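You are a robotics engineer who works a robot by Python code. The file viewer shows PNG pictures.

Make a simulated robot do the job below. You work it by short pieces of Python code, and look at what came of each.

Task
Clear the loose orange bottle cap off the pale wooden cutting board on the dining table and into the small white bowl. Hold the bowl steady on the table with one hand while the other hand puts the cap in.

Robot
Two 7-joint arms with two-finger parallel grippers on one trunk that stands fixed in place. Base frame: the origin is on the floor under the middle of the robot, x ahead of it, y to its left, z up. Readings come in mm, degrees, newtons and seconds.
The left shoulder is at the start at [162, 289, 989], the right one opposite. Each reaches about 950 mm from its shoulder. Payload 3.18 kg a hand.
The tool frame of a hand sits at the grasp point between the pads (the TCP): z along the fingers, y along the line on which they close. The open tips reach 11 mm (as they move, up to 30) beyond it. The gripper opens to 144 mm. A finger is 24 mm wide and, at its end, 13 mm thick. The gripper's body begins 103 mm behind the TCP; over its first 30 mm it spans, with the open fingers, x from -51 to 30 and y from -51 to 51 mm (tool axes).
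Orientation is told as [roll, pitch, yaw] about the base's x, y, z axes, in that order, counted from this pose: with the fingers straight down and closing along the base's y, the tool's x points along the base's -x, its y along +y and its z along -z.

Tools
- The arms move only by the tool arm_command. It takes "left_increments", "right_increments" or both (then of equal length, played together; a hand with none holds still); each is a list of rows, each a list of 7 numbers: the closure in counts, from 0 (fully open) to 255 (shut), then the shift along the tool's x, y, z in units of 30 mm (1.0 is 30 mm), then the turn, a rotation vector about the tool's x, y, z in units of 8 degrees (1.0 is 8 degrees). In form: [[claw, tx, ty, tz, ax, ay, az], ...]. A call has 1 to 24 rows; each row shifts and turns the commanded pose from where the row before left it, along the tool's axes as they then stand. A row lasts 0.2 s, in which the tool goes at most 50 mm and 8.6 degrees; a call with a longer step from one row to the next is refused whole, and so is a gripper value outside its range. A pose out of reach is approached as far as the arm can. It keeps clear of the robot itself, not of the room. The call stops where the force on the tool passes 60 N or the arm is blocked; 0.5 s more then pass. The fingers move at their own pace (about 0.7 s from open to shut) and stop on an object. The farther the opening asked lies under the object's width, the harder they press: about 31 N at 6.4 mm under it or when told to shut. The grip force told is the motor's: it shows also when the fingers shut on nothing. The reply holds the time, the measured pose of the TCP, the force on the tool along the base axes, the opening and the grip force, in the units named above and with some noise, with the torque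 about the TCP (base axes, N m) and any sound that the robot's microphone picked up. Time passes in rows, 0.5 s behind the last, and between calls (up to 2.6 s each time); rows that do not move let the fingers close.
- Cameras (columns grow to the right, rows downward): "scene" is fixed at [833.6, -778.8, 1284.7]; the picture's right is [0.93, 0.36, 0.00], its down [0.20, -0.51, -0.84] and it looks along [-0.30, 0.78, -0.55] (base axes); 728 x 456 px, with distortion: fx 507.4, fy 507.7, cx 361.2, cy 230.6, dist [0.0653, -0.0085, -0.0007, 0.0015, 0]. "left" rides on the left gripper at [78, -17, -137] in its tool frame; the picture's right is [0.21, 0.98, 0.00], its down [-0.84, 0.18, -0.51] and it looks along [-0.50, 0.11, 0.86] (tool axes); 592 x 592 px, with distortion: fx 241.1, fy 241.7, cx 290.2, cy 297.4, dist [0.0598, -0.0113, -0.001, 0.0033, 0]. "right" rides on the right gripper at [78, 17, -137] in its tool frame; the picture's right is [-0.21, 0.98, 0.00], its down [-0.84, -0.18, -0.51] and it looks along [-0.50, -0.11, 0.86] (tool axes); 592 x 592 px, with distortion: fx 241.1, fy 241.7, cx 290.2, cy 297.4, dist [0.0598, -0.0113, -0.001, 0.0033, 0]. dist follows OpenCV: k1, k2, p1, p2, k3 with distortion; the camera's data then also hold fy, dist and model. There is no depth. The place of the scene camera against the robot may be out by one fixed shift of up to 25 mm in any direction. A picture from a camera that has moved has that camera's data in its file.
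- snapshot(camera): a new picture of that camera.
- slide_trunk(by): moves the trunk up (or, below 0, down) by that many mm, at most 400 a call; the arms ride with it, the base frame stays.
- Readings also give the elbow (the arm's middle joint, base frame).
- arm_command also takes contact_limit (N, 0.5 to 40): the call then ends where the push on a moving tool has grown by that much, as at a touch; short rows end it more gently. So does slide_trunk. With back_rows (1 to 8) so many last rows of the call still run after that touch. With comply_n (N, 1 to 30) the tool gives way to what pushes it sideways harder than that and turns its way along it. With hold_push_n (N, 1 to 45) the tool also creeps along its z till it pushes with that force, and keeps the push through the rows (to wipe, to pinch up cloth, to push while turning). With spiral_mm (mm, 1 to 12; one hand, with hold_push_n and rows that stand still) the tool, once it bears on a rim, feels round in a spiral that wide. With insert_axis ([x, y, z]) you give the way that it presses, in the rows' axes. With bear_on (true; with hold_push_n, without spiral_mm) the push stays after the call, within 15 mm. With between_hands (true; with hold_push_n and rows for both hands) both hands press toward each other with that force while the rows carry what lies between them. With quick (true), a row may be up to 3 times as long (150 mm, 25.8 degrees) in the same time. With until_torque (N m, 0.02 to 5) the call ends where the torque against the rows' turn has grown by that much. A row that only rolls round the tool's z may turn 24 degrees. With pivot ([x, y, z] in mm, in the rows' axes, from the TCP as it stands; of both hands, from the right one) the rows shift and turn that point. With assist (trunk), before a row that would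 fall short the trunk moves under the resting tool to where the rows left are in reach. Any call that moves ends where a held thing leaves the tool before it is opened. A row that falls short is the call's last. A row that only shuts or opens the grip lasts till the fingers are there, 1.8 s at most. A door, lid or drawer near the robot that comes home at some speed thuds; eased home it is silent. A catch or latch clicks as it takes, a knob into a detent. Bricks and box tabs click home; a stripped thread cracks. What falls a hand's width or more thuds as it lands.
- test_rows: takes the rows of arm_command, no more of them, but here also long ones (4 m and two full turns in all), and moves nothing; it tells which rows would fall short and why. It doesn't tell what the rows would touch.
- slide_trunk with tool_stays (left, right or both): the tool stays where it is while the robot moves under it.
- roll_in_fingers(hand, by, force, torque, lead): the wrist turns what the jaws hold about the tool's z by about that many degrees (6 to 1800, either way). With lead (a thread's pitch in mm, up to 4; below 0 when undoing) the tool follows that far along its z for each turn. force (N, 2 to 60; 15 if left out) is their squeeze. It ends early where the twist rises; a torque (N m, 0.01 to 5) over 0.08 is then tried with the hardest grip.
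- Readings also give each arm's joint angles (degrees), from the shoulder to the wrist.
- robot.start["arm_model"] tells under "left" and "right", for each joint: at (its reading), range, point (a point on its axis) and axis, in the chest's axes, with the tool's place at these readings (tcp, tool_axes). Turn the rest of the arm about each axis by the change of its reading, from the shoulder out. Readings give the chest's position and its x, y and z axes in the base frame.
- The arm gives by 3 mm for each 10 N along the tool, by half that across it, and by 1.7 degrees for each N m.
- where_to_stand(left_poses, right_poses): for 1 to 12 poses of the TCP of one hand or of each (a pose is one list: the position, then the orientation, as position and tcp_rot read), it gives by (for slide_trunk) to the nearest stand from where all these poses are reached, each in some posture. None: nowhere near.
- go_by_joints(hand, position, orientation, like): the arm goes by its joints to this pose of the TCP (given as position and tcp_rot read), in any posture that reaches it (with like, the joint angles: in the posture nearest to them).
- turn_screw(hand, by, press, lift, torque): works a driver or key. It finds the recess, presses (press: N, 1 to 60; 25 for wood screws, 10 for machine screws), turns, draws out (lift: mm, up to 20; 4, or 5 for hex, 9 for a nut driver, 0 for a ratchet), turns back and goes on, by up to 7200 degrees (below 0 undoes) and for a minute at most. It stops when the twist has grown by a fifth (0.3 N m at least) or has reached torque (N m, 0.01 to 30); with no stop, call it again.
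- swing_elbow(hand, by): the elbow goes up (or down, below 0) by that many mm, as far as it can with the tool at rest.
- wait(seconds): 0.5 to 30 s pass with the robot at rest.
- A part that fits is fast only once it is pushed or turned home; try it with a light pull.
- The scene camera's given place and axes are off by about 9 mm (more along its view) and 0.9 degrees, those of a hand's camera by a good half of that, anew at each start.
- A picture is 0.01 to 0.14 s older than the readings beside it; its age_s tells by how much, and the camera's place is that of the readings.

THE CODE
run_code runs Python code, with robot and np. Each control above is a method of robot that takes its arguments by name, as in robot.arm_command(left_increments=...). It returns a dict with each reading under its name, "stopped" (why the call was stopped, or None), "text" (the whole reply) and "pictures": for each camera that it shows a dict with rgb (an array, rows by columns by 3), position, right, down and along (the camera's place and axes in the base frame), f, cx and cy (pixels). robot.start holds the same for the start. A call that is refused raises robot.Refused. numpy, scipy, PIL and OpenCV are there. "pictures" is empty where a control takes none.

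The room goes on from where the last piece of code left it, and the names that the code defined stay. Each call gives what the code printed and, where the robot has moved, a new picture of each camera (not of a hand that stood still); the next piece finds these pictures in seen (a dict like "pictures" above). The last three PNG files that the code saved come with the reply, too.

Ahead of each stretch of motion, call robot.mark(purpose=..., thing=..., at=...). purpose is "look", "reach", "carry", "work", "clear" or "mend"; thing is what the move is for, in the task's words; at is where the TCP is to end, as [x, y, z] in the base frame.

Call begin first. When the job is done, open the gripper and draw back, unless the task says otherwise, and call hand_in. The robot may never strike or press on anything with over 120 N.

Request:
begin()

```text
The code runs in /workdir/runs/start0.
time: 0.0
left_position: [491.1, 62.0, 1067.0]
left_tcp_rot: [-0.1, 0.0, 0.0]
left_ft_force: [-0.3, 0.8, 0.3]
left_torque: [-0.01, -0.01, 0.0]
left_opening: 144.0
left_grasp_force: 0.1
left_joint angles: [162.5, 19.1, -82.4, 95.5, -98.2, 131.6, -143.9]
left_elbow: [433.6, 379.1, 1214.0]
right_position: [401.8, -288.0, 1074.7]
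right_tcp_rot: [0.0, 0.0, 0.0]
right_ft_force: [0.0, 0.5, 0.4]
right_torque: [-0.02, 0.02, 0.03]
right_opening: 143.6
right_grasp_force: 0.0
right_joint angles: [169.6, 55.3, -79.9, 118.3, -105.4, 154.5, -168.2]
right_elbow: [323.3, -567.3, 1161.5]
trunk travel left (down, up): [-80.0, 289.0]
chest position: [146.5, 1.2, 1000.2]
chest axes: [[0.8343, 0.0, -0.5513], [0.0, 1.0, 0.0], [0.5513, 0.0, 0.8343]]
at 0 s; pictures: scene, right, left
```

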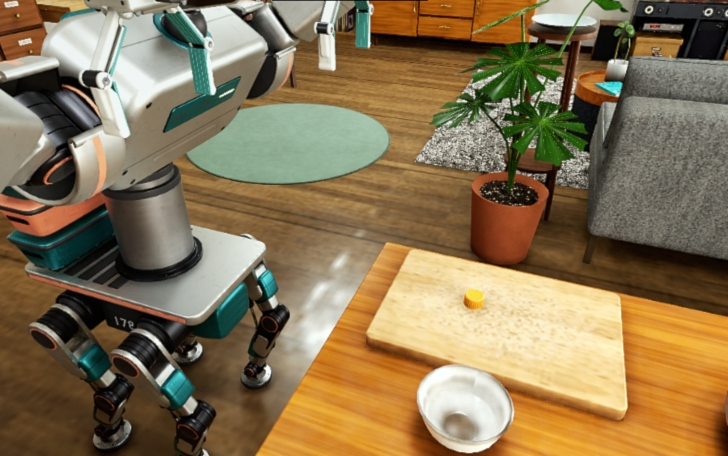

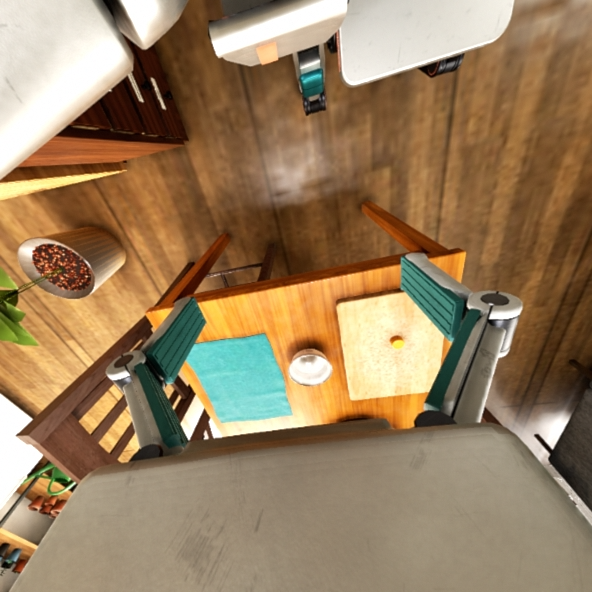

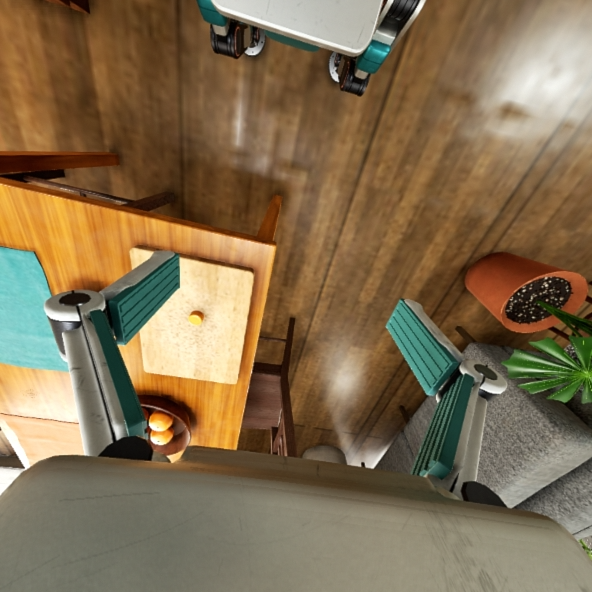

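```python
import cv2
from PIL import Image
S=robot.start
print(S.keys())
P0=S['pictures']
for k,v in P0.items():
    print(k,{a:b for a,b in v.items() if a!='rgb'})
def crop(p,x0,y0,x1,y1,s,name):
    im=p['rgb'][y0:y1,x0:x1]
    im=cv2.resize(np.asarray(im,dtype=np.uint8),None,fx=s,fy=s,interpolation=cv2.INTER_CUBIC)
    Image.fromarray(im).save(name)
crop(P0['scene'],400,270,540,456,6,'a.png')
crop(P0['right'],270,310,430,410,7,'b.png')
crop(P0['left'],150,280,250,360,8,'c.png')
print(S['arm_model'])
```

```text
dict_keys(['stopped', 'text', 'time', 'left_position', 'left_tcp_rot', 'left_ft_force', 'left_torque', 'left_opening', 'left_grasp_force', 'left_joint angles', 'left_elbow', 'right_position', 'right_tcp_rot', 'right_ft_force', 'right_torque', 'right_opening', 'right_grasp_force', 'right_joint angles', 'right_elbow', 'trunk travel left (down, up)', 'chest position', 'chest axes', 'pictures', 'arm_model'])
scene {'position': array([ 833.6, -778.8, 1284.7]), 'right': array([0.9329, 0.3602, 0.    ]), 'down': array([ 0.1973, -0.5111, -0.8365]), 'along': array([-0.3013,  0.7804, -0.5479]), 'f': 507.4, 'cx': 361.2, 'cy': 230.6, 'fy': 507.7, 'dist': array([ 0.0653, -0.0085, -0.0007,  0.0015,  0.    ]), 'model': 'radial', 'age_s': 0.052}
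right {'position': array([ 324.8, -270.9, 1211.1]), 'right': array([ 2.090e-01,  9.779e-01, -2.000e-04]), 'down': array([ 0.8427, -0.18  ,  0.5074]), 'along': array([ 0.4962, -0.1062, -0.8617]), 'f': 241.1, 'cx': 290.2, 'cy': 297.4, 'fy': 241.7, 'dist': array([ 0.0598, -0.0113, -0.001 ,  0.0033,  0.    ]), 'model': 'radial', 'age_s': 0.03}
left {'position': array([ 412.2,   47.8, 1203.9]), 'right': array([-2.095e-01,  9.778e-01, -4.000e-04]), 'down': array([0.8428, 0.1808, 0.5069]), 'along': array([ 0.4958,  0.1058, -0.862 ]), 'f': 241.1, 'cx': 290.2, 'cy': 297.4, 'fy': 241.7, 'dist': array([ 0.0598, -0.0113, -0.001 ,  0.0033,  0.    ]), 'model': 'radial', 'age_s': 0.039}
{'left': {'at': [162.49, 19.12, -82.43, 95.55, -98.15, 131.62, -143.86], 'range': [[-66.0, 170.0], [-23.0, 147.0], [-147.0, 147.0], [2.0, 144.0], [-164.0, 164.0], [-164.0, 164.0], [-172.0, 172.0]], 'point': [[20.0, 215.6, 0.0], [20.0, 288.6, 0.0], [51.1, 324.3, 98.4], [122.6, 378.5, 338.9], [125.5, 282.2, 396.0], [112.8, 62.0, 455.6], [143.2, 62.0, 409.7]], 'axis': [[0.0, -1.0, 0.0], [-0.9536, 0.0, 0.301], [-0.2844, -0.3275, -0.901], [0.9583, -0.1245, -0.2572], [0.0553, 0.9639, -0.2606], [0.1503, 0.6992, 0.6989], [-0.5515, 0.0, 0.8342]], 'slides': [False, False, False, False, False, False, False], 'tcp': [251.2, 62.0, 246.2], 'tool_axes': [[-0.8342, 0.0001, -0.5515], [0.0001, 1.0, 0.0], [0.5515, 0.0, -0.8342]]}, 'right': {'at': [169.6, 55.29, -79.89, 118.27, -105.4, 154.51, -168.16], 'range': [[-66.0, 170.0], [-23.0, 147.0], [-147.0, 147.0], [2.0, 144.0], [-164.0, 164.0], [-164.0, 164.0], [-172.0, 172.0]], 'point': [[20.0, -215.6, 0.0], [20.0, -288.6, 0.0], [31.2, -378.4, 61.2], [56.6, -570.3, 229.7], [51.3, -489.7, 307.3], [34.8, -288.0, 413.2], [65.1, -287.9, 367.4]], 'axis': [[0.0, -1.0, 0.0], [0.9836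, 0.0, -0.1806], [0.1028, -0.8221, 0.56], [-0.9943, -0.1, 0.0358], [-0.0721, 0.883, 0.4638], [0.1274, 0.8475, -0.5153], [0.5514, 0.0, -0.8343]], 'slides': [False, False, False, False, False, False, False], 'tcp': [173.2, -287.9, 203.8], 'tool_axes': [[-0.8343, -0.0001, -0.5514], [-0.0001, 1.0, 0.0], [0.5514, 0.0, -0.8343]]}}
at 0 s; pictures: a.png, b.png, c.png
```

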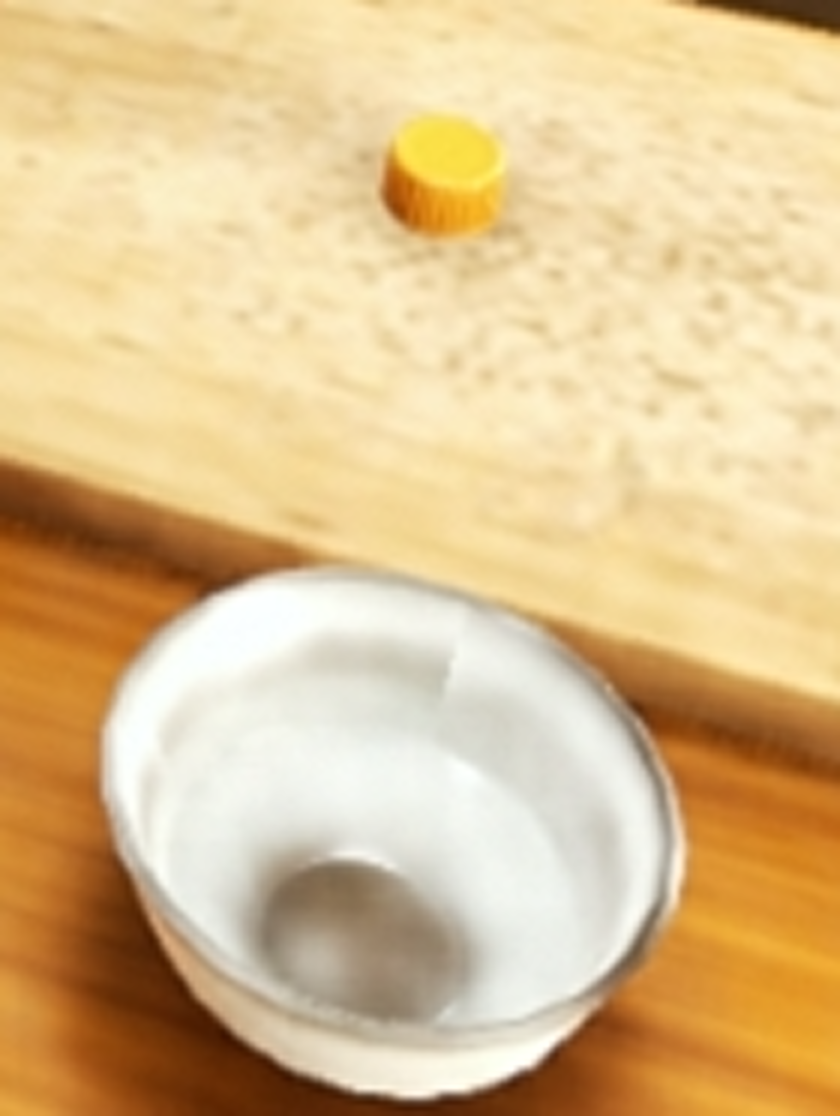

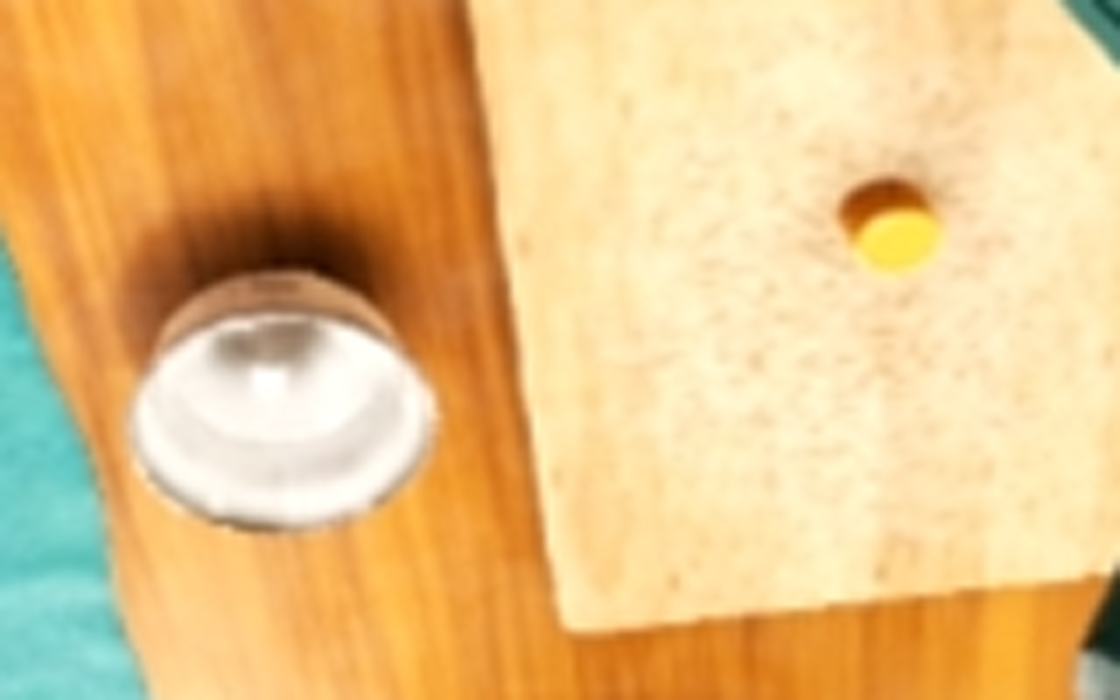

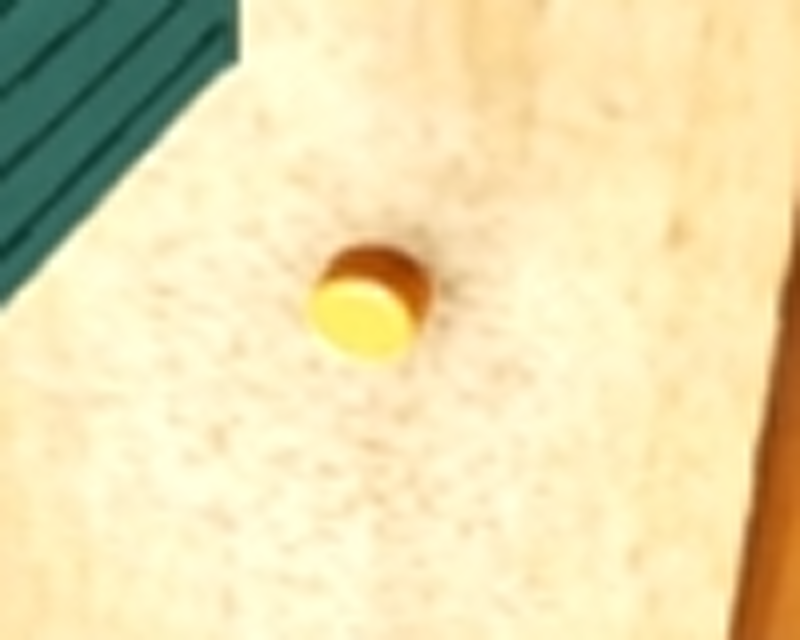

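```python
from scipy.optimize import least_squares
from scipy.spatial.transform import Rotation as Rot
def Kof(p): return np.array([[p['f'],0,p['cx']],[0,p['fy'],p['cy']],[0,0,1.]])
def ray(p,u,v):
    x=cv2.undistortPoints(np.array([[[u,v]]],float),Kof(p),np.array(p['dist'],float))[0,0]
    d=x[0]*p['right']+x[1]*p['down']+p['along']
    return np.array(p['position'],float),d/np.linalg.norm(d)
def proj(p,X):
    X=np.atleast_2d(np.array(X,float))-p['position']
    C=np.c_[X@p['right'],X@p['down'],X@p['along']]
    return cv2.projectPoints(C,np.zeros(3),np.zeros(3),Kof(p),np.array(p['dist'],float))[0][:,0]
def tri(obs):
    A=np.zeros((3,3));b=np.zeros(3);rs=[]
    for p,u,v in obs:
        o,d=ray(p,u,v);M=np.eye(3)-np.outer(d,d);A+=M;b+=M@o;rs.append((o,M))
    X=np.linalg.solve(A,b)
    return X.round(1),[round(np.linalg.norm(M@(X-o)),1) for o,M in rs]
def onz(p,u,v,z):
    o,d=ray(p,u,v);return o+d*(z-o[2])/d[2]
def un(x0,y0,s,pts): return [(x0+(a+.5)/s-.5,y0+(b+.5)/s-.5) for a,b in pts]
sc,ri,le=P0['scene'],P0['right'],P0['left']
cs=un(400,270,6,[(446,151)])[0];cr=un(270,310,7,[(898,239)])[0];cl=un(150,280,8,[(363,320)])[0]
print('cap top',tri([(sc,*cs),(ri,*cr),(le,*cl)]),tri([(ri,*cr),(le,*cl)]),tri([(sc,*cs),(le,*cl)]),tri([(sc,*cs),(ri,*cr)]))
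rs=un(400,270,6,[(103,760),(130,670),(200,603),(320,567),(450,590),(560,645),(640,730),(683,850),(660,930),(590,1000),(440,1040),(330,1022),(230,970),(150,890)])
rr=un(270,310,7,[(130,425),(155,365),(215,322),(280,311),(350,325),(410,365),(437,420),(410,480),(350,518),(280,530),(210,515),(155,475)])
def res(q):
    r=[]
    for p,pts in((sc,rs),(ri,rr)):
        for u,v in pts:
            X=onz(p,u,v,q[2]);r.append(np.hypot(*(X[:2]-q[:2]))-q[3])
    return r
o=least_squares(res,[700,-350,750,55]);print('rim',o.x,np.round(o.fun,1))
crop(sc,350,230,728,456,3,'a.png')
crop(ri,130,230,490,450,3,'b.png')
crop(le,0,160,320,470,3,'c.png')
```

```text
cap top (array([ 779.4, -100.4,  739.5]), [np.float64(10.4), np.float64(7.4), np.float64(4.5)]) (array([774.7, -97.3, 751.2]), [np.float64(0.9), np.float64(0.9)]) (array([ 779.5, -104.3,  736.8]), [np.float64(6.9), np.float64(6.9)]) (array([777.9, -99.1, 736.7]), [np.float64(8.6), np.float64(8.6)])
rim [ 808.85444798 -332.92514437  755.53512374   58.30804382] [  9.1   5.9   1.9  -2.7  -8.7 -10.5 -10.3  -6.   -3.5   0.    5.5   8.1
   9.4   9.8 -11.7 -13.7  -9.3  -5.6  -1.6   4.4  11.1  12.4  10.5   6.1
  -1.5  -9.2]
at 0 s; pictures: a.png, b.png, c.png
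```

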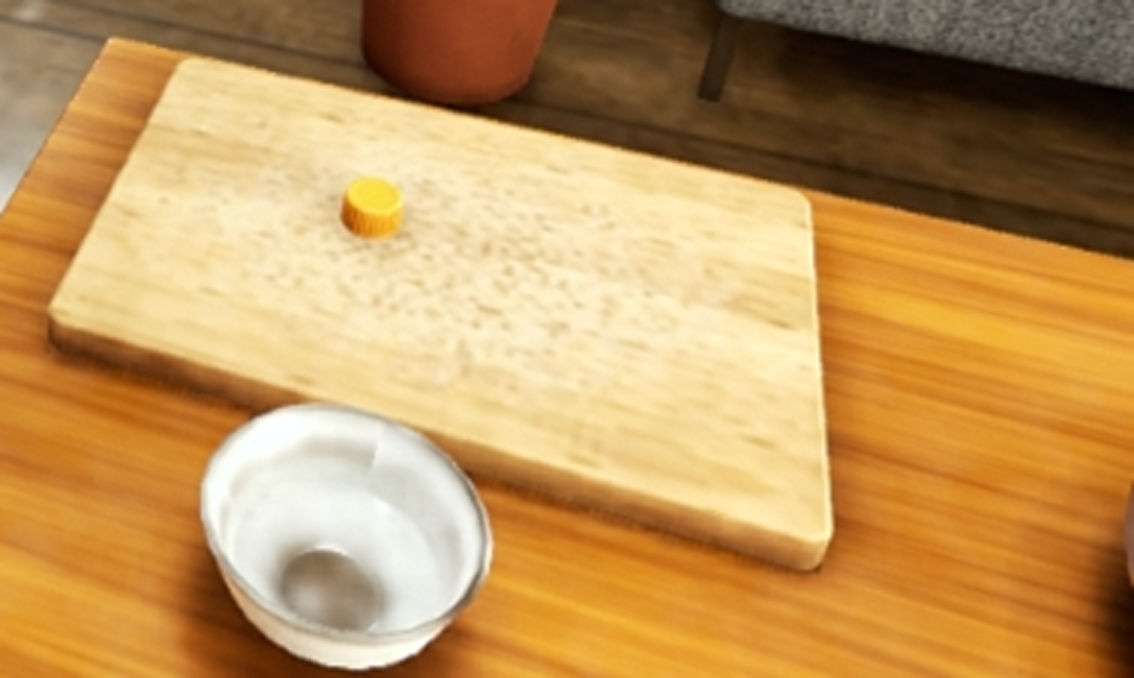

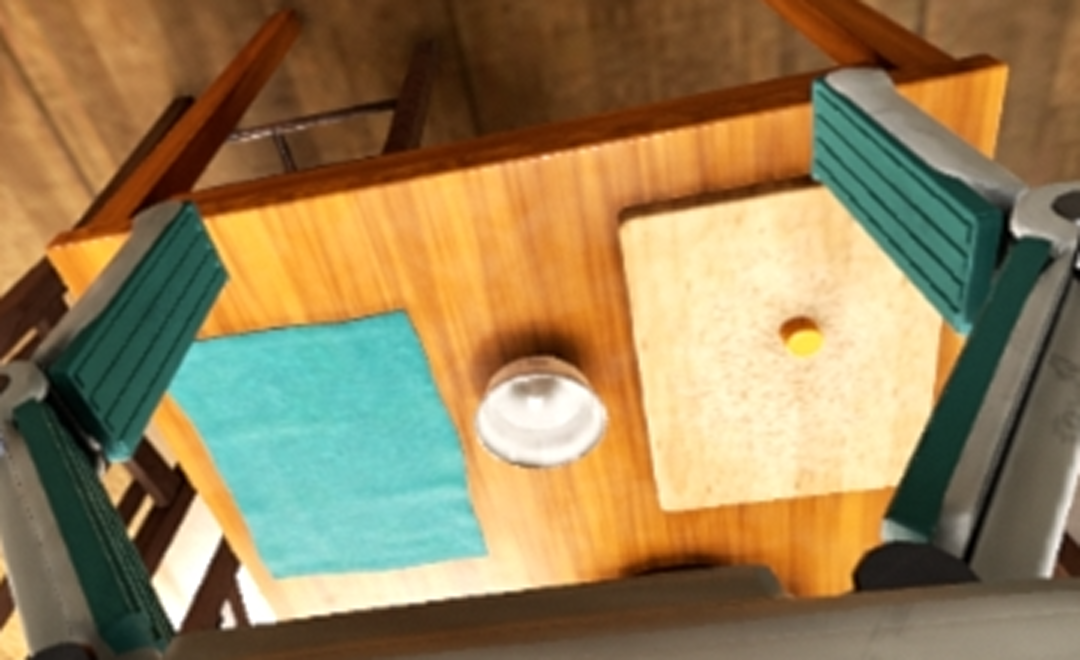

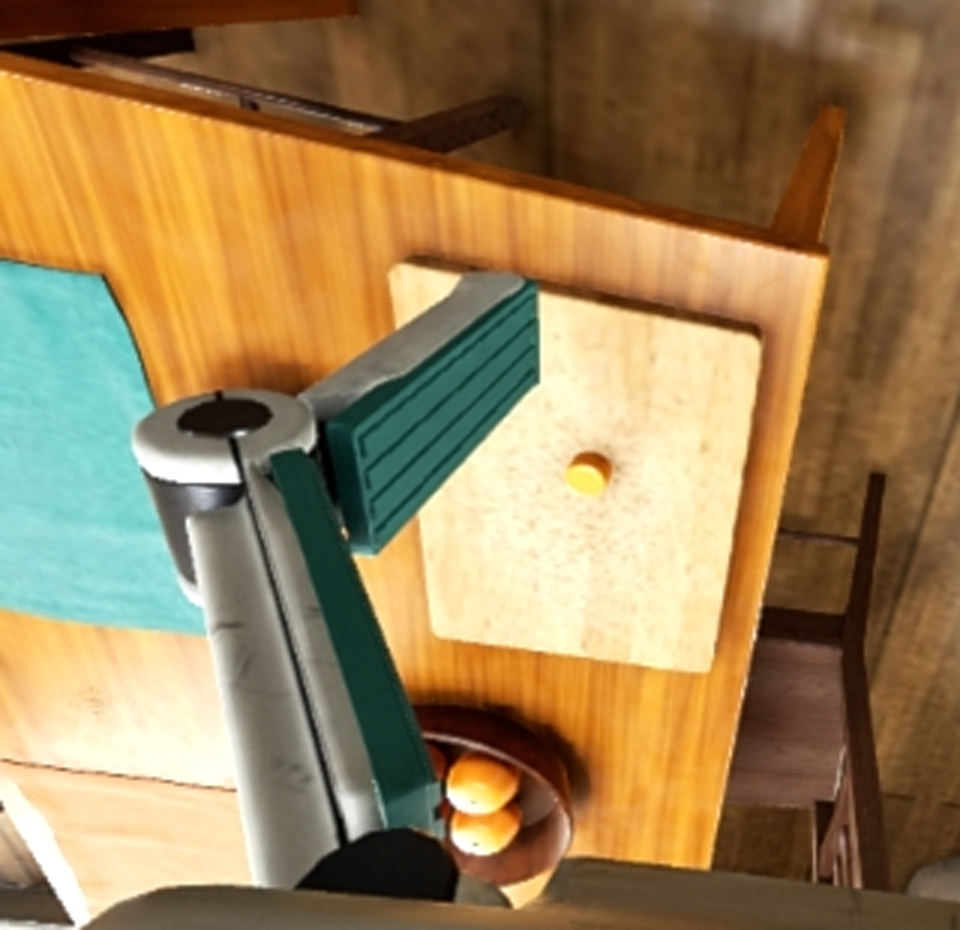

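```python
def adj(p,q):
    R=Rot.from_rotvec(np.radians(q[3:6])).as_matrix()
    r=dict(p);r['position']=p['position']+q[:3]
    for k in('right','down','along'): r[k]=R@p[k]
    return r
us=lambda a:un(350,230,3,[a])[0];ur=lambda a:un(130,230,3,[a])[0];ul=lambda a:un(0,160,3,[a])[0]
obs={'A':{0:us((48,311)),1:ur((619,220)),2:ul((388,265))},'B':{0:us((184,56)),2:ul((762,334))},'C':{0:us((810,191)),2:ul((711,673))},
'D':{0:us((833,549)),1:ur((662,512)),2:ul((433,638))},'T':{0:us((109,38)),1:ur((1007,66)),2:ul((829,256))},'cap':{0:cs,1:cr,2:cl}}
names=list(obs);cams=[sc,ri,le]
X0=np.array([tri([(cams[i],*uv) for i,uv in obs[n].items()])[0] for n in names])
def res(q):
    cc=[adj(cams[i],q[6*i:6*i+6]) for i in range(3)]
    X=q[22:].reshape(-1,3);r=[]
    for n,x in zip(names,X):
        for i,uv in obs[n].items(): r+=list((proj(cc[i],x)[0]-uv)/(0.3 if n=='cap' else 0.8))
    b=q[18:22]
    for p,pts in((cc[0],rs),(cc[1],rr)):
        for u,v in pts: r.append((np.hypot(*(onz(p,u,v,b[2])[:2]-b[:2]))-b[3])/1.5)
    r+=list(q[:3]/14)+list(q[3:6]/.55)
    for i in(1,2): r+=list(q[6*i:6*i+3]/3)+list(q[6*i+3:6*i+6]/.33)
    r+=list((X[:4,2]-X[:4,2].mean())/.5)
    return r
o=least_squares(res,np.r_[np.zeros(18),805,-333,760,58,X0.ravel()])
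q=o.x;print(q[:18].reshape(3,6).round(2));print('rim',q[18:22].round(1));print(dict(zip(names,q[22:].reshape(-1,3).round(1).tolist())));print(np.round(o.fun,1))
cc=[adj(cams[i],q[6*i:6*i+6]) for i in range(3)];qcam=q[:18].reshape(3,6).copy()
capz=q[-1]
a,b=[onz(cc[0],*uv,capz) for uv in un(400,270,6,[(388,150),(505,155)])];print('cap d',np.linalg.norm(a-b))
for h in(12,14,16,18,20): print(h,(proj(cc[0],q[-3:]+[0,-15,-h])[0]-[400,270]+.5)*6)
crop(sc,40,0,400,160,3,'a.png')
```

```text
[[ 6.18 18.96 -4.92  0.44 -0.28  0.19]
 [-2.54 -0.79  2.9  -0.27 -0.09 -0.09]
 [ 2.26 -0.08 -2.67  0.21 -0.06  0.05]]
rim [ 810.2 -326.1  763.7   57. ]
{'A': [643.7, -230.5, 726.5], 'B': [642.2, 17.2, 726.2], 'C': [1002.7, 18.7, 726.4], 'D': [1003.2, -233.0, 726.3], 'T': [583.0, 53.0, 701.9], 'cap': [782.0, -97.2, 743.8]}
[-0.9  1.1  0.8  0.8  0.8 -0.  -0.6 -0.6 -0.4  0.8 -0.1  0.3  0.3  0.3
  0.1 -0.4 -0.6  0.4 -0.  -0.1  1.  -0.4  0.  -1.2 -0.8  0.1  0.1 -0.
  0.1  0.2 -0.  -0.3  0.5  0.2  0.2  0.7 -0.3 -0.  -0.1  0.7  0.2 -0.1
  0.2  0.4  0.2  0.1  0.1 -0.3  0.6  0.1 -1.1 -1.3  0.3  0.3  0.3  0.2
 -0.9 -1.4  0.4  1.4 -0.4  0.8 -0.5  0.4 -0.8 -0.3  1.  -0.8 -0.3 -0.3
  0.8 -0.  -0.9  0.6 -0.2  0.1  0.3 -0.3  0.1 -0.2]
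cap d 31.172379864123634
12 [430.52455432 219.58863583]
14 [429.61724874 225.23914446]
16 [428.71261288 230.87521324]
18 [427.8106338  236.49690471]
20 [426.91129864 242.10428102]
at 0 s; pictures: a.png
```

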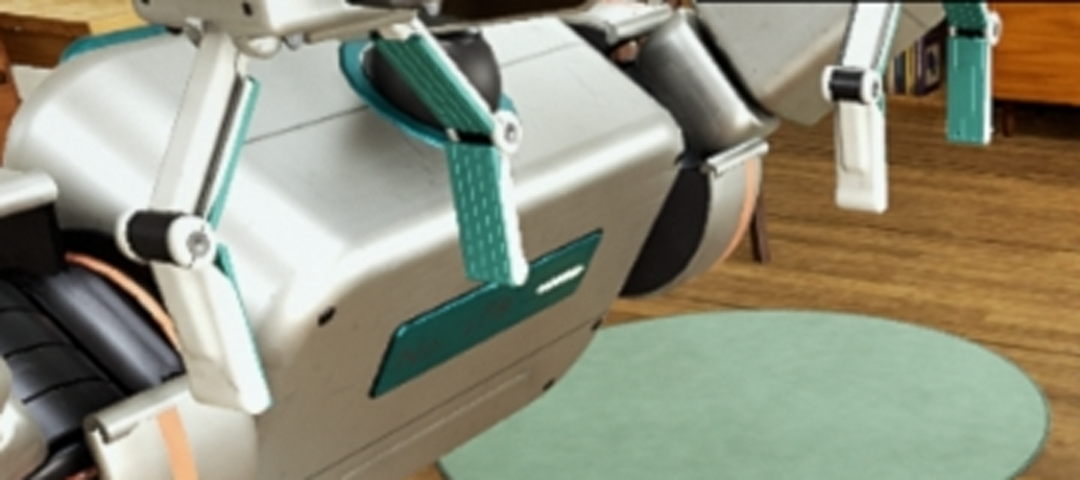

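```python
known=[([491.1,134,1056],(968,144)),([491.1,-22,1056],(863,211)),([401.8,-216,1063.7],(488,282)),([401.8,-372,1063.7],(220,404))]
for X,uv in known: print(proj(cc[0],X)[0].round(1),np.round(un(40,0,3,[uv])[0],1))
def res2(q):
    r=res(q);c=adj(sc,q[:6])
    for X,uv in known: r+=list((proj(c,X)[0]-un(40,0,3,[uv])[0])/1.5)
    return r
o=least_squares(res2,q);q2=o.x
print(q2[:18].reshape(3,6).round(2));print('rim',q2[18:22].round(1));print(dict(zip(names,q2[22:].reshape(-1,3).round(1).tolist())));print(np.round(o.fun[-8:],1))
R0=np.diag([-1.,1,-1])
def R_of(rpy): return Rot.from_euler('xyz',rpy,degrees=True).as_matrix()@R0
def rpy_of(R): return Rot.from_matrix(R@R0.T).as_euler('xyz',degrees=True)
def ori(az,tilt,spin=0):
    # fingers lean toward azimuth az by tilt from straight down; spin about tool z
    return Rot.from_euler('z',az,degrees=True).as_matrix()@Rot.from_euler('y',-tilt,degrees=True).as_matrix()@R0@Rot.from_euler('z',spin,degrees=True).as_matrix()
print(ori(0,30)[:,2])
for tilt in(0,20,30,40,50,60):
    r=robot.where_to_stand(left_poses=[[810,-326,740]+list(rpy_of(ori(-45,tilt)))])
    r2=robot.where_to_stand(left_poses=[[782,-97,745]+list(rpy_of(ori(-35,tilt)))])
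    print(tilt,r['text'],'|',r2['text'])
```

```text
[360.3  46.3] [362.3  47.7]
[324.2  68.7] [327.3  70. ]
[200.4  92.6] [202.3  93.7]
[111.1 134.5] [113.  134.3]
[[ 3.740e+00  2.003e+01 -6.490e+00  6.200e-01 -2.700e-01  3.200e-01]
 [-3.260e+00 -8.700e-01  3.290e+00 -2.500e-01 -8.000e-02 -8.000e-02]
 [ 1.260e+00 -9.600e-01 -2.320e+00  1.000e-01 -2.000e-02  5.000e-02]]
rim [ 806.9 -325.7  766.2   56.8]
{'A': [641.1, -230.8, 729.9], 'B': [639.0, 15.7, 729.7], 'C': [997.5, 17.6, 729.8], 'D': [998.5, -233.1, 729.7], 'T': [580.2, 51.0, 706.0], 'cap': [778.3, -98.1, 747.1]}
[ 0.1 -0.2 -0.7 -0.2  0.1 -0.3 -0.   0.4]
[ 0.5        0.        -0.8660254]
0 by: None | by: None
20 by: None | by: 0.0
30 by: None | by: 0.0
40 by: None | by: 0.0
50 by: None | by: 0.0
60 by: None | by: 0.0
at 0 s; pictures: scene
```

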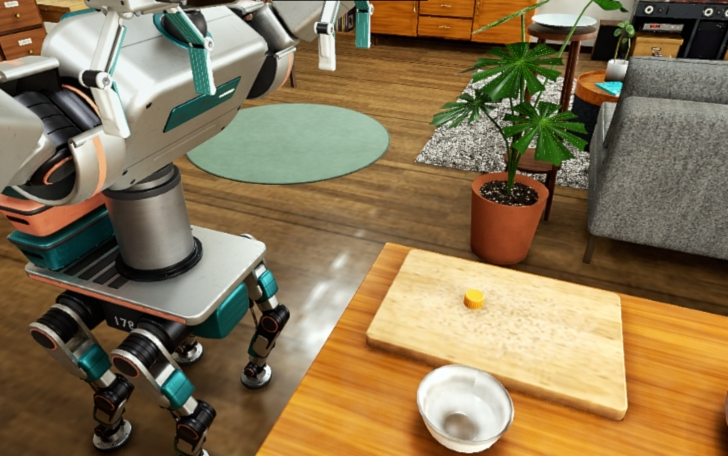

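```python
q=q2;cc=[adj(cams[i],q[6*i:6*i+6]) for i in range(3)];qcam=q[:18].reshape(3,6).copy()
BW=np.array([807,-326,766.]);CAP=np.array([778.3,-98,747.])
AM=S['arm_model']
def fk(hand,ang,st):
    m=AM[hand];T=np.eye(4);pts=[]
    for i in range(7):
        a=np.array(m['axis'][i]);a/=np.linalg.norm(a);p=np.array(m['point'][i])
        pts.append((T@np.r_[p,1])[:3])
        R=Rot.from_rotvec(a*np.radians(ang[i]-m['at'][i])).as_matrix();M=np.eye(4);M[:3,:3]=R;M[:3,3]=p-R@p;T=T@M
    C=np.array(st['chest axes']).T;c=np.array(st['chest position'])
    return C@(T@np.r_[m['tcp'],1])[:3]+c, C@T[:3,:3]@np.array(m['tool_axes']).T,[C@p+c for p in pts]
p,R,pts=fk('left',S['left_joint angles'],S);print(p,R.round(2),np.round(pts))
print([np.linalg.norm(pts[i]-pts[j]).round() for i,j in((1,3),(3,5),(5,6))],np.linalg.norm(p-pts[5]))
for az in(-43,-55,-65):
  u=np.array([np.cos(np.radians(az)),np.sin(np.radians(az)),0])
  for tilt in(30,40,50,60,70,80):
    out=[]
    for spin in(0,90,-90):
        out.append(robot.where_to_stand(left_poses=[list(BW-u*53+[0,0,-5])+list(rpy_of(ori(az,tilt,spin)))])['text'])
    out.append(robot.where_to_stand(left_poses=[list(BW-u*5+[0,0,-12])+list(rpy_of(ori(az,tilt,0)))])['text'])
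    print(az,tilt,out)
for tilt in(0,10,20,30):
    print(tilt,robot.where_to_stand(right_poses=[[778,-98,745]+list(rpy_of(ori(10,tilt))),[807,-326,735]+list(rpy_of(ori(10,tilt))),[807,-326,820]+list(rpy_of(ori(10,tilt)))])['text'])
```

```text
[ 492.10848608   62.94948455 1067.44488839] [[-1.  0.  0.]
 [ 0.  1. -0.]
 [-0. -0. -1.]] [[ 163.  217.  989.]
 [ 163.  290.  989.]
 [ 243.  325. 1054.]
 [ 436.  380. 1215.]
 [ 469.  283. 1262.]
 [ 492.   63. 1318.]
 [ 492.   63. 1263.]]
[np.float64(365.0), np.float64(337.0), np.float64(55.0)] 251.00234123609692
-43 30 ['by: None', 'by: None', 'by: None', 'by: None']
-43 40 ['by: None', 'by: None', 'by: None', 'by: None']
-43 50 ['by: None', 'by: None', 'by: None', 'by: None']
-43 60 ['by: None', 'by: None', 'by: 0.0', 'by: None']
-43 70 ['by: 0.0', 'by: 0.0', 'by: 0.0', 'by: None']
-43 80 ['by: 0.0', 'by: 0.0', 'by: 0.0', 'by: None']
-55 30 ['by: None', 'by: None', 'by: None', 'by: None']
-55 40 ['by: None', 'by: None', 'by: None', 'by: None']
-55 50 ['by: 0.0', 'by: 0.0', 'by: 0.0', 'by: None']
-55 60 ['by: 0.0', 'by: 0.0', 'by: 0.0', 'by: None']
-55 70 ['by: 0.0', 'by: 0.0', 'by: 0.0', 'by: None']
-55 80 ['by: 0.0', 'by: 0.0', 'by: 0.0', 'by: None']
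-65 30 ['by: None', 'by: None', 'by: None', 'by: None']
-65 40 ['by: None', 'by: None', 'by: None', 'by: None']
-65 50 ['by: None', 'by: None', 'by: None', 'by: None']
-65 60 ['by: 0.0', 'by: 0.0', 'by: 0.0', 'by: None']
-65 70 ['by: 0.0', 'by: 0.0', 'by: 0.0', 'by: None']
-65 80 ['by: 0.0', 'by: 0.0', 'by: 0.0', 'by: None']
0 by: 0.0
10 by: 0.0
20 by: 0.0
30 by: 0.0
at 0 s; pictures: scene
```

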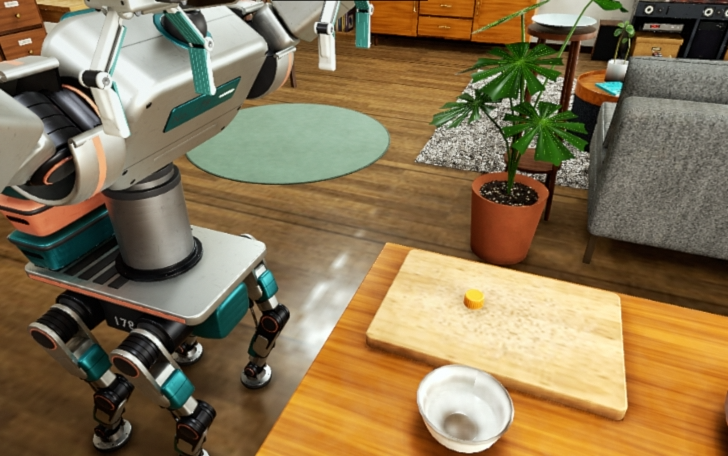

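```python
import time
t0=time.time()
def wts(p,R): return robot.where_to_stand(left_poses=[[float(x) for x in list(p)+list(rpy_of(R))]])['by']
for az in(-50,-60,-70):
  u=np.array([np.cos(np.radians(az)),np.sin(np.radians(az)),0])
  for tilt,spin,z in((30,90,780),(40,90,780),(50,180,760),(60,180,760),(70,180,760),(80,180,760)):
    out=[]
    for d in(0,10,20,30,40,50,60,70,85,100):
        b=wts(np.r_[(BW-u*d)[:2],z],ori(az,tilt,spin));out.append((d,b))
        if b==0: break
    print(az,tilt,[o for o in out if o[1] is not None],round(time.time()-t0))
    if time.time()-t0>100: break
```

```text
-50 30 [] 1
-50 40 [(100, 0.0)] 3
-50 50 [(60, 0.0)] 4
-50 60 [(30, 0.0)] 4
-50 70 [(20, 0.0)] 5
-50 80 [(10, 0.0)] 5
-60 30 [] 7
-60 40 [] 8
-60 50 [(50, 0.0)] 9
-60 60 [(30, 0.0)] 9
-60 70 [(20, 0.0)] 9
-60 80 [(20, 0.0)] 10
-70 30 [] 11
-70 40 [] 12
-70 50 [(85, 0.0)] 14
-70 60 [(60, 0.0)] 14
-70 70 [(50, 0.0)] 15
-70 80 [(50, 0.0)] 16
at 0 s; pictures: scene
```

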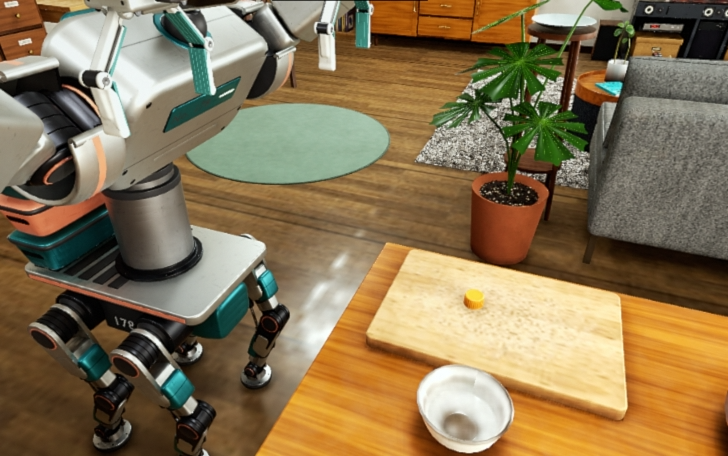

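```python
from scipy.spatial.transform import Slerp
def rows_from(poses,claws):
    rows=[]
    for (p0,Ra),(p1,Rb),c in zip(poses[:-1],poses[1:],claws):
        rows.append([float(c)]+[float(x) for x in Ra.T@(p1-p0)/30]+[float(x) for x in np.degrees(Rot.from_matrix(Ra.T@Rb).as_rotvec())/8])
    return rows
def line(a,b,n):
    sl=Slerp([0,1],Rot.from_matrix([a[1],b[1]]))
    return [(a[0]+(b[0]-a[0])*t,sl(t).as_matrix()) for t in np.linspace(0,1,n+1)]
def pose(st,h): return np.array(st[h+'_position'],float),R_of(st[h+'_tcp_rot'])
L0=pose(S,'left')
for p,R in(([807,-326,760],ori(-55,70,0)),([807,-326,760],ori(-55,70,-150)),([767,-266,780],ori(-55,35,90)),([767,-266,780],ori(-55,35,-90))):
    r=robot.test_rows(left_increments=rows_from(line(L0,(np.array(p,float),R),20),[0]*20));print(r['text']);print()
# bowl profile overlay
def overlay(c,x0,y0,x1,y1,s,circles,name,pts=()):
    im=cv2.resize(np.ascontiguousarray(c['rgb'][y0:y1,x0:x1]).astype(np.uint8),None,fx=s,fy=s,interpolation=cv2.INTER_CUBIC)
    th=np.linspace(0,2*np.pi,72)
    for (x,y,z,r) in circles:
        uv=(proj(c,np.c_[x+r*np.cos(th),y+r*np.sin(th),z+0*th])-[x0,y0]+.5)*s-.5
        for a in uv: cv2.circle(im,(int(round(a[0])),int(round(a[1]))),1,(0,0,255),-1)
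    for X in pts:
        a=(proj(c,X)[0]-[x0,y0]+.5)*s-.5;cv2.circle(im,(int(round(a[0])),int(round(a[1]))),3,(255,0,255),-1)
    Image.fromarray(im).save(name)
cir=[(807,-325.7,766,57),(807,-325.7,756,53),(807,-325.7,730,45),(807,-325.7,712,22)]
overlay(cc[0],400,350,530,456,8,cir,'a.png');overlay(cc[1],280,335,345,395,14,cir,'b.png')
```

```text
left hand would fall short: row 20 (row 20: the arm would meet the robot's body; short by 10.0 mm and 1.0 degrees; no clear posture reaches the last pose from here; with assist the robot looks for a place from which the rows are in reach)

left hand would fall short: row 20 (row 20: the arm would meet the robot's body; short by 15.0 mm and 3.0 degrees; no clear posture reaches the last pose from here; with assist the robot looks for a place from which the rows are in reach)

left hand would fall short: row 7, 8, 9, 10, 11, 12, 13, 14, 15, 16, 17, 18, 19, 20 (row 7: joint 1, 7 at its end (1 is at the shoulder); short by 12.0 mm and 4.0 degrees; no clear posture reaches the last pose from here; it does with the tool turned by [-4.0, -13.0, 6.0] degrees about the base axes; with assist the robot looks for a place from which the rows are in reach)

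left hand would fall short: row 19, 20 (row 19: the arm would meet the robot's body; short by 21.0 mm and 2.0 degrees; no clear posture reaches the last pose from here; it does with the tool turned by [-12.0, -9.0, 0.0] degrees about the base axes; with assist the robot looks for a place from which the rows are in reach)
at 0 s; pictures: scene, a.png, b.png
```

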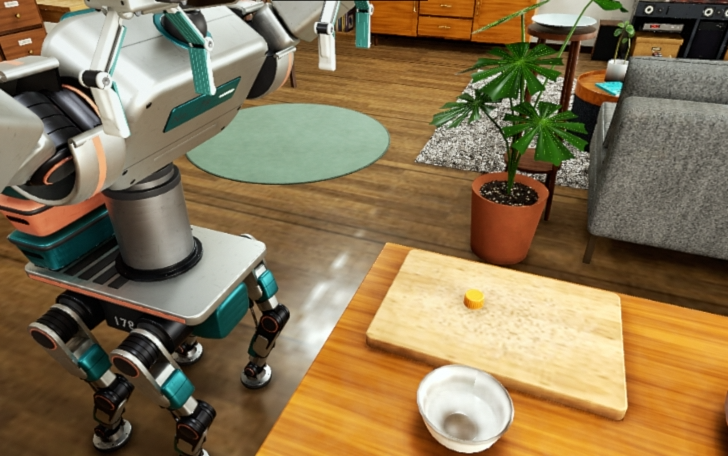

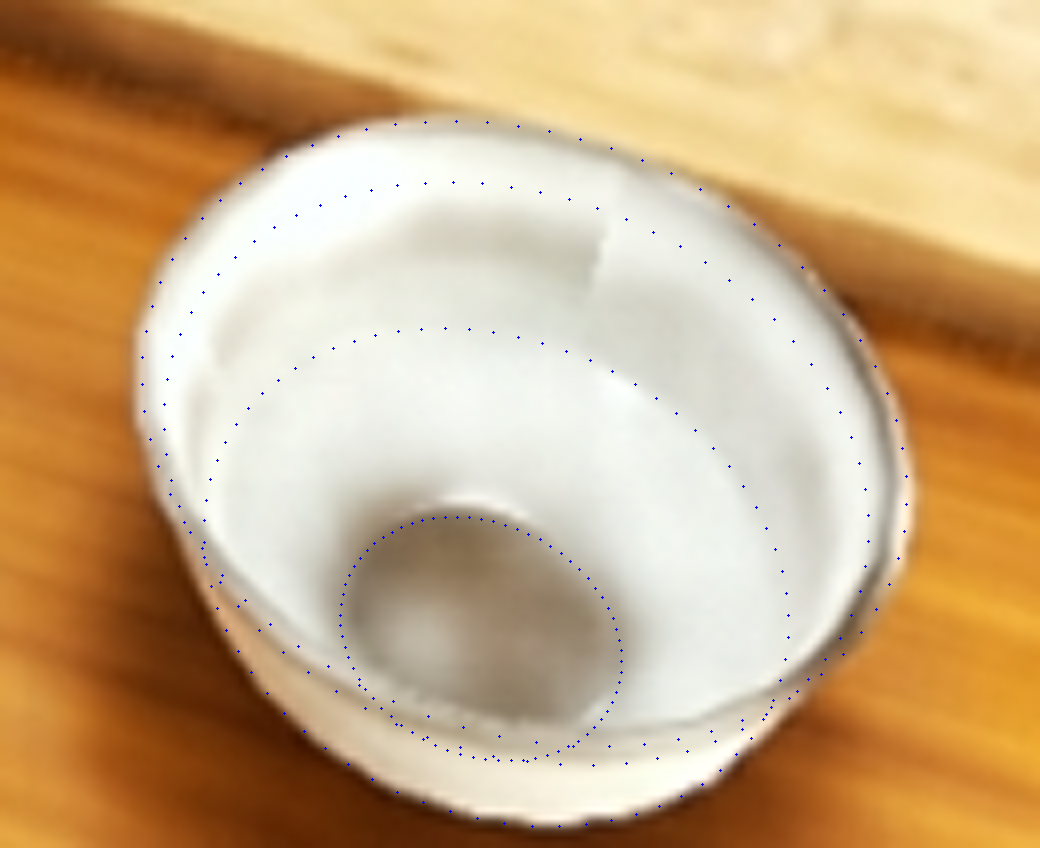

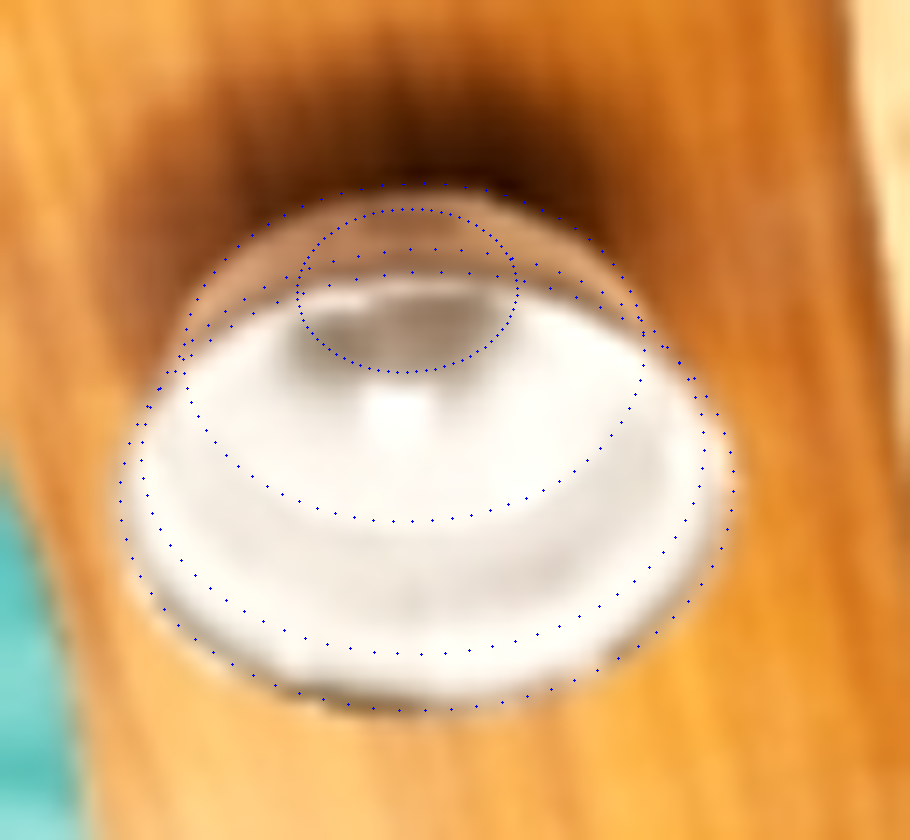

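```python
Rr0=pose(S,'right')
CON=np.array([807,-326,764.])
for az in(-50,-55,-60):
  for tilt in(68,73,78):
    R=ori(az,tilt,180);z=R[:,2]
    sb=(CON-z*400,R);out=[]
    for back in(4,9,14,19):
        ps=line(L0,sb,14)+line(sb,(CON-z*back,R),10)[1:]
        r=robot.test_rows(left_increments=rows_from(ps,[0]*24));out.append((back,r['text'][:150]))
        if 'would fall' not in r['text']:break
    print(az,tilt,sb[0].round(),out[-2:])
for yaw in(0,20,35,50):
    R=ori(yaw,0)
    ps=line(Rr0,(np.array([778,-98,850.]),R),10)
    for p,n in(([778,-98,765],2),([778,-98,860],2),([807,-326,880],5),([807,-326,745],3)): ps+=line(ps[-1],(np.array(p,float),R),n)[1:]
    print(yaw,robot.test_rows(right_increments=rows_from(ps,[100]*24))['text'])
```

```text
-50 68 [569. -42. 914.] [(14, 'left hand would fall short: row 14, 15, 16, 17, 18, 19, 20, 21, 22, 23, 24 (row 14: joint 5 at its end (1 is at the shoulder); short by 6.0 mm and 4.0'), (19, 'left hand would fall short: row 14, 15, 16, 17, 18, 19, 20, 21, 22, 23, 24 (row 14: joint 5 at its end (1 is at the shoulder); short by 6.0 mm and 4.0')]
-50 73 [561. -33. 881.] [(14, 'left hand would fall short: row 14, 15, 16, 17, 18, 19, 20, 21, 22, 23, 24 (row 14: joint 4, 5 at its end (1 is at the shoulder); short by 16.0 mm and'), (19, 'left hand would fall short: row 14, 15, 16, 17, 18, 19, 20, 21, 22, 23, 24 (row 14: joint 4, 5 at its end (1 is at the shoulder); short by 16.0 mm and')]
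-50 78 [556. -26. 847.] [(14, 'left hand would fall short: row 13, 14, 15, 16, 17, 18, 19, 20, 21, 22, 23, 24 (row 13: joint 4, 5 at its end (1 is at the shoulder); short by 7.0 mm '), (19, 'left hand would fall short: row 13, 14, 15, 16, 17, 18, 19, 20, 21, 22, 23, 24 (row 13: joint 4, 5 at its end (1 is at the shoulder); short by 7.0 mm ')]
-55 68 [594. -22. 914.] [(4, "left hand would fall short: row 24 (row 24: the arm would meet the robot's body; short by 8.0 mm and 0.0 degrees; no clear posture reaches the last po"), (9, 'every row is in reach')]
-55 73 [588. -13. 881.] [(14, 'left hand would fall short: row 15, 16, 17, 18, 19, 20, 21, 22, 23, 24 (row 15: joint 5 at its end (1 is at the shoulder); short by 24.0 mm and 0.0 de'), (19, 'left hand would fall short: row 15, 16, 17, 18, 19, 20, 21, 22, 23, 24 (row 15: joint 5 at its end (1 is at the shoulder); short by 23.0 mm and 0.0 de')]
-55 78 [583.  -5. 847.] [(14, 'left hand would fall short: row 15, 16, 17, 18, 19, 20, 21, 22, 23, 24 (row 15: joint 5 at its end (1 is at the shoulder); short by 28.0 mm and 0.0 de'), (19, 'left hand would fall short: row 15, 16, 17, 18, 19, 20, 21, 22, 23, 24 (row 15: joint 5 at its end (1 is at the shoulder); short by 28.0 mm and 0.0 de')]
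-60 68 [622.  -5. 914.] [(4, "left hand would fall short: row 24 (row 24: the arm would meet the robot's body; short by 8.0 mm and 0.0 degrees; the last pose is in reach with the t"), (9, 'every row is in reach')]
-60 73 [616.   5. 881.] [(4, 'every row is in reach')]
-60 78 [611.  13. 847.] [(4, 'every row is in reach')]
0 right hand would fall short: row 15, 16, 17, 18, 19 (row 15: joint 7 at its end (1 is at the shoulder); short by 43.0 mm and 0.0 degrees; another posture of the arm reaches the last pose; with assist the robot looks for a place from which the rows are in reach)
20 right hand would fall short: row 8, 9, 10, 15, 16, 17, 18, 19 (row 8: joint 7 at its end (1 is at the shoulder); short by 35.0 mm and 2.0 degrees; another posture of the arm reaches the last pose; with assist the robot looks for a place from which the rows are in reach)
35 right hand would fall short: row 6, 7, 8, 9, 10, 14, 15, 16, 17, 18, 19 (row 6: joint 7 at its end (1 is at the shoulder); short by 36.0 mm and 3.0 degrees; another posture of the arm reaches the last pose; with assist the robot looks for a place from which the rows are in reach)
50 right hand would fall short: row 4, 5, 6, 7, 8, 9, 10, 14, 15, 16, 17, 18, 19 (row 4: joint 1, 7 at its end (1 is at the shoulder); short by 23.0 mm and 3.0 degrees; another posture of the arm reaches the last pose; with assist the robot looks for a place from which the rows are in reach)
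at 0 s; pictures: scene
```

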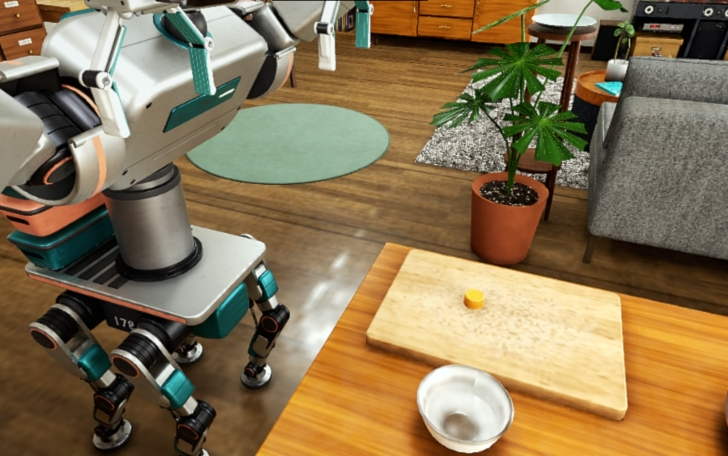

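```python
def ease(n,a=0.25):
    t=np.linspace(0,1,2001);v=np.minimum(1,np.minimum(t,1-t)/a);v=np.sin(v*np.pi/2);s=np.r_[0,np.cumsum((v[1:]+v[:-1])/2)];s/=s[-1]
    return np.interp(np.linspace(0,1,n+1),t,s)
from math import comb
def bez(ctrl,Ra,Rb,n,a=0.25):
    C=np.array(ctrl,float);k=len(C)-1;t=np.linspace(0,1,600)
    B=sum(comb(k,i)*(t**i*(1-t)**(k-i))[:,None]*C[i] for i in range(k+1))
    L=np.r_[0,np.cumsum(np.linalg.norm(np.diff(B,axis=0),axis=1))];L=L/L[-1] if L[-1]>0 else t
    sl=Slerp([0,1],Rot.from_matrix([Ra,Rb]))
    return [(np.array([np.interp(s,L,B[:,j]) for j in range(3)]),sl(min(s,1)).as_matrix()) for s in ease(n,a)]
def mx(rows):
    r=np.array(rows);return (np.linalg.norm(r[:,1:4],axis=1).max()*30).round(1),(np.linalg.norm(r[:,4:],axis=1).max()*8).round(1)
for yaw in(-130,-150,-170):
    R=ori(yaw,0)
    ps=line(Rr0,(np.array([778,-98,850.]),R),10)
    for p,n in(([778,-98,765],2),([778,-98,860],2),([807,-326,880],5),([807,-326,740],3)): ps+=line(ps[-1],(np.array(p,float),R),n)[1:]
    print(yaw,robot.test_rows(right_increments=rows_from(ps,[100]*24))['text'])
RR=ori(-150,0)
for az,tilt in((-60,70),(-60,73),(-63,73)):
  RL=ori(az,tilt,180);z=RL[:,2]
  for sbp in([590,60,930],[610,30,900]):
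    sb=(np.array(sbp,float),RL)
    for back in(0,4,9):
        ps=line(L0,sb,14)+line(sb,(CON-z*120,RL),6)[1:];ps+=line(ps[-1],(CON-z*back,RL),4)[1:]
        print(az,tilt,sbp,back,robot.test_rows(left_increments=rows_from(ps,[0]*24))['text'][:140])
```

```text
-130 every row is in reach
-150 every row is in reach
-170 every row is in reach
-60 70 [590, 60, 930] 0 left hand would fall short: row 24 (row 24: the arm would meet the robot's body; short by 9.0 mm and 0.0 degrees; the last pose is in reach 
-60 70 [590, 60, 930] 4 left hand would fall short: row 24 (row 24: the arm would meet the robot's body; short by 4.0 mm and 0.0 degrees; the last pose is in reach 
-60 70 [590, 60, 930] 9 every row is in reach
-60 70 [610, 30, 900] 0 left hand would fall short: row 24 (row 24: the arm would meet the robot's body; short by 10.0 mm and 0.0 degrees; the last pose is in reach
-60 70 [610, 30, 900] 4 left hand would fall short: row 24 (row 24: the arm would meet the robot's body; short by 6.0 mm and 0.0 degrees; the last pose is in reach 
-60 70 [610, 30, 900] 9 every row is in reach
-60 73 [590, 60, 930] 0 left hand would fall short: row 24 (row 24: the arm would meet the robot's body; short by 4.0 mm and 0.0 degrees; no clear posture reaches t
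-60 73 [590, 60, 930] 4 every row is in reach
-60 73 [590, 60, 930] 9 every row is in reach
-60 73 [610, 30, 900] 0 left hand would fall short: row 24 (row 24: the arm would meet the robot's body; short by 6.0 mm and 0.0 degrees; no clear posture reaches t
-60 73 [610, 30, 900] 4 every row is in reach
-60 73 [610, 30, 900] 9 every row is in reach
-63 73 [590, 60, 930] 0 left hand would fall short: row 24 (row 24: the arm would meet the robot's body; short by 8.0 mm and 0.0 degrees; no clear posture reaches t
-63 73 [590, 60, 930] 4 left hand would fall short: row 24 (row 24: the arm would meet the robot's body; short by 4.0 mm and 0.0 degrees; no clear posture reaches t
-63 73 [590, 60, 930] 9 every row is in reach
-63 73 [610, 30, 900] 0 left hand would fall short: row 24 (row 24: the arm would meet the robot's body; short by 10.0 mm and 0.0 degrees; no clear posture reaches 
-63 73 [610, 30, 900] 4 left hand would fall short: row 24 (row 24: the arm would meet the robot's body; short by 6.0 mm and 0.0 degrees; no clear posture reaches t
-63 73 [610, 30, 900] 9 every row is in reach
at 0 s; pictures: scene
```

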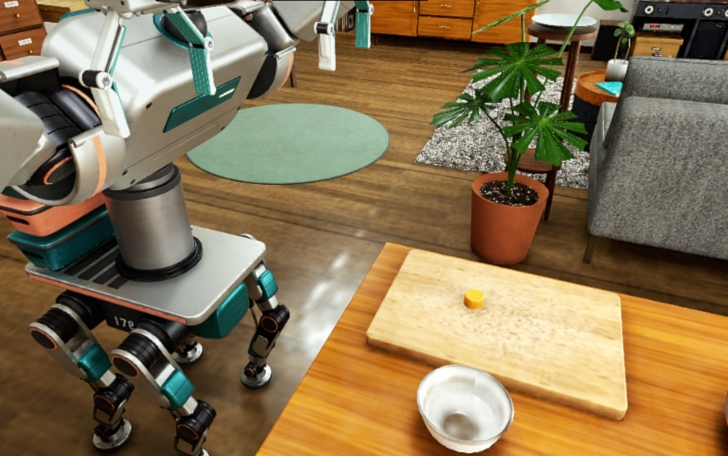

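```python
print('pot',tri([(cc[0],510,192),(cc[2],537,297)]))
RL=ori(-60,72,180)
n=24
pr=bez([Rr0[0],[700,-140,1020],[778,-98,930],[778,-98,830]],Rr0[1],RR,n)
pl=bez([L0[0],[540,110,990],[605,40,920]],L0[1],RL,n)
rr_=rows_from(pr,np.interp(range(n),[4,16],[0,140]).round());rl_=rows_from(pl,[0]*n)
print(mx(rr_),mx(rl_),min(np.linalg.norm(a[0]-b[0]) for a,b in zip(pr,pl)))
print(robot.test_rows(left_increments=rl_,right_increments=rr_)['text'])
```

```text
pot (array([ 733.1, 1191.1,  274.9]), [np.float64(6.8), np.float64(6.8)])
(np.float64(26.7), np.float64(7.6)) (np.float64(10.1), np.float64(6.7)) 238.79275035135808
every row is in reach
at 0 s; pictures: scene
```

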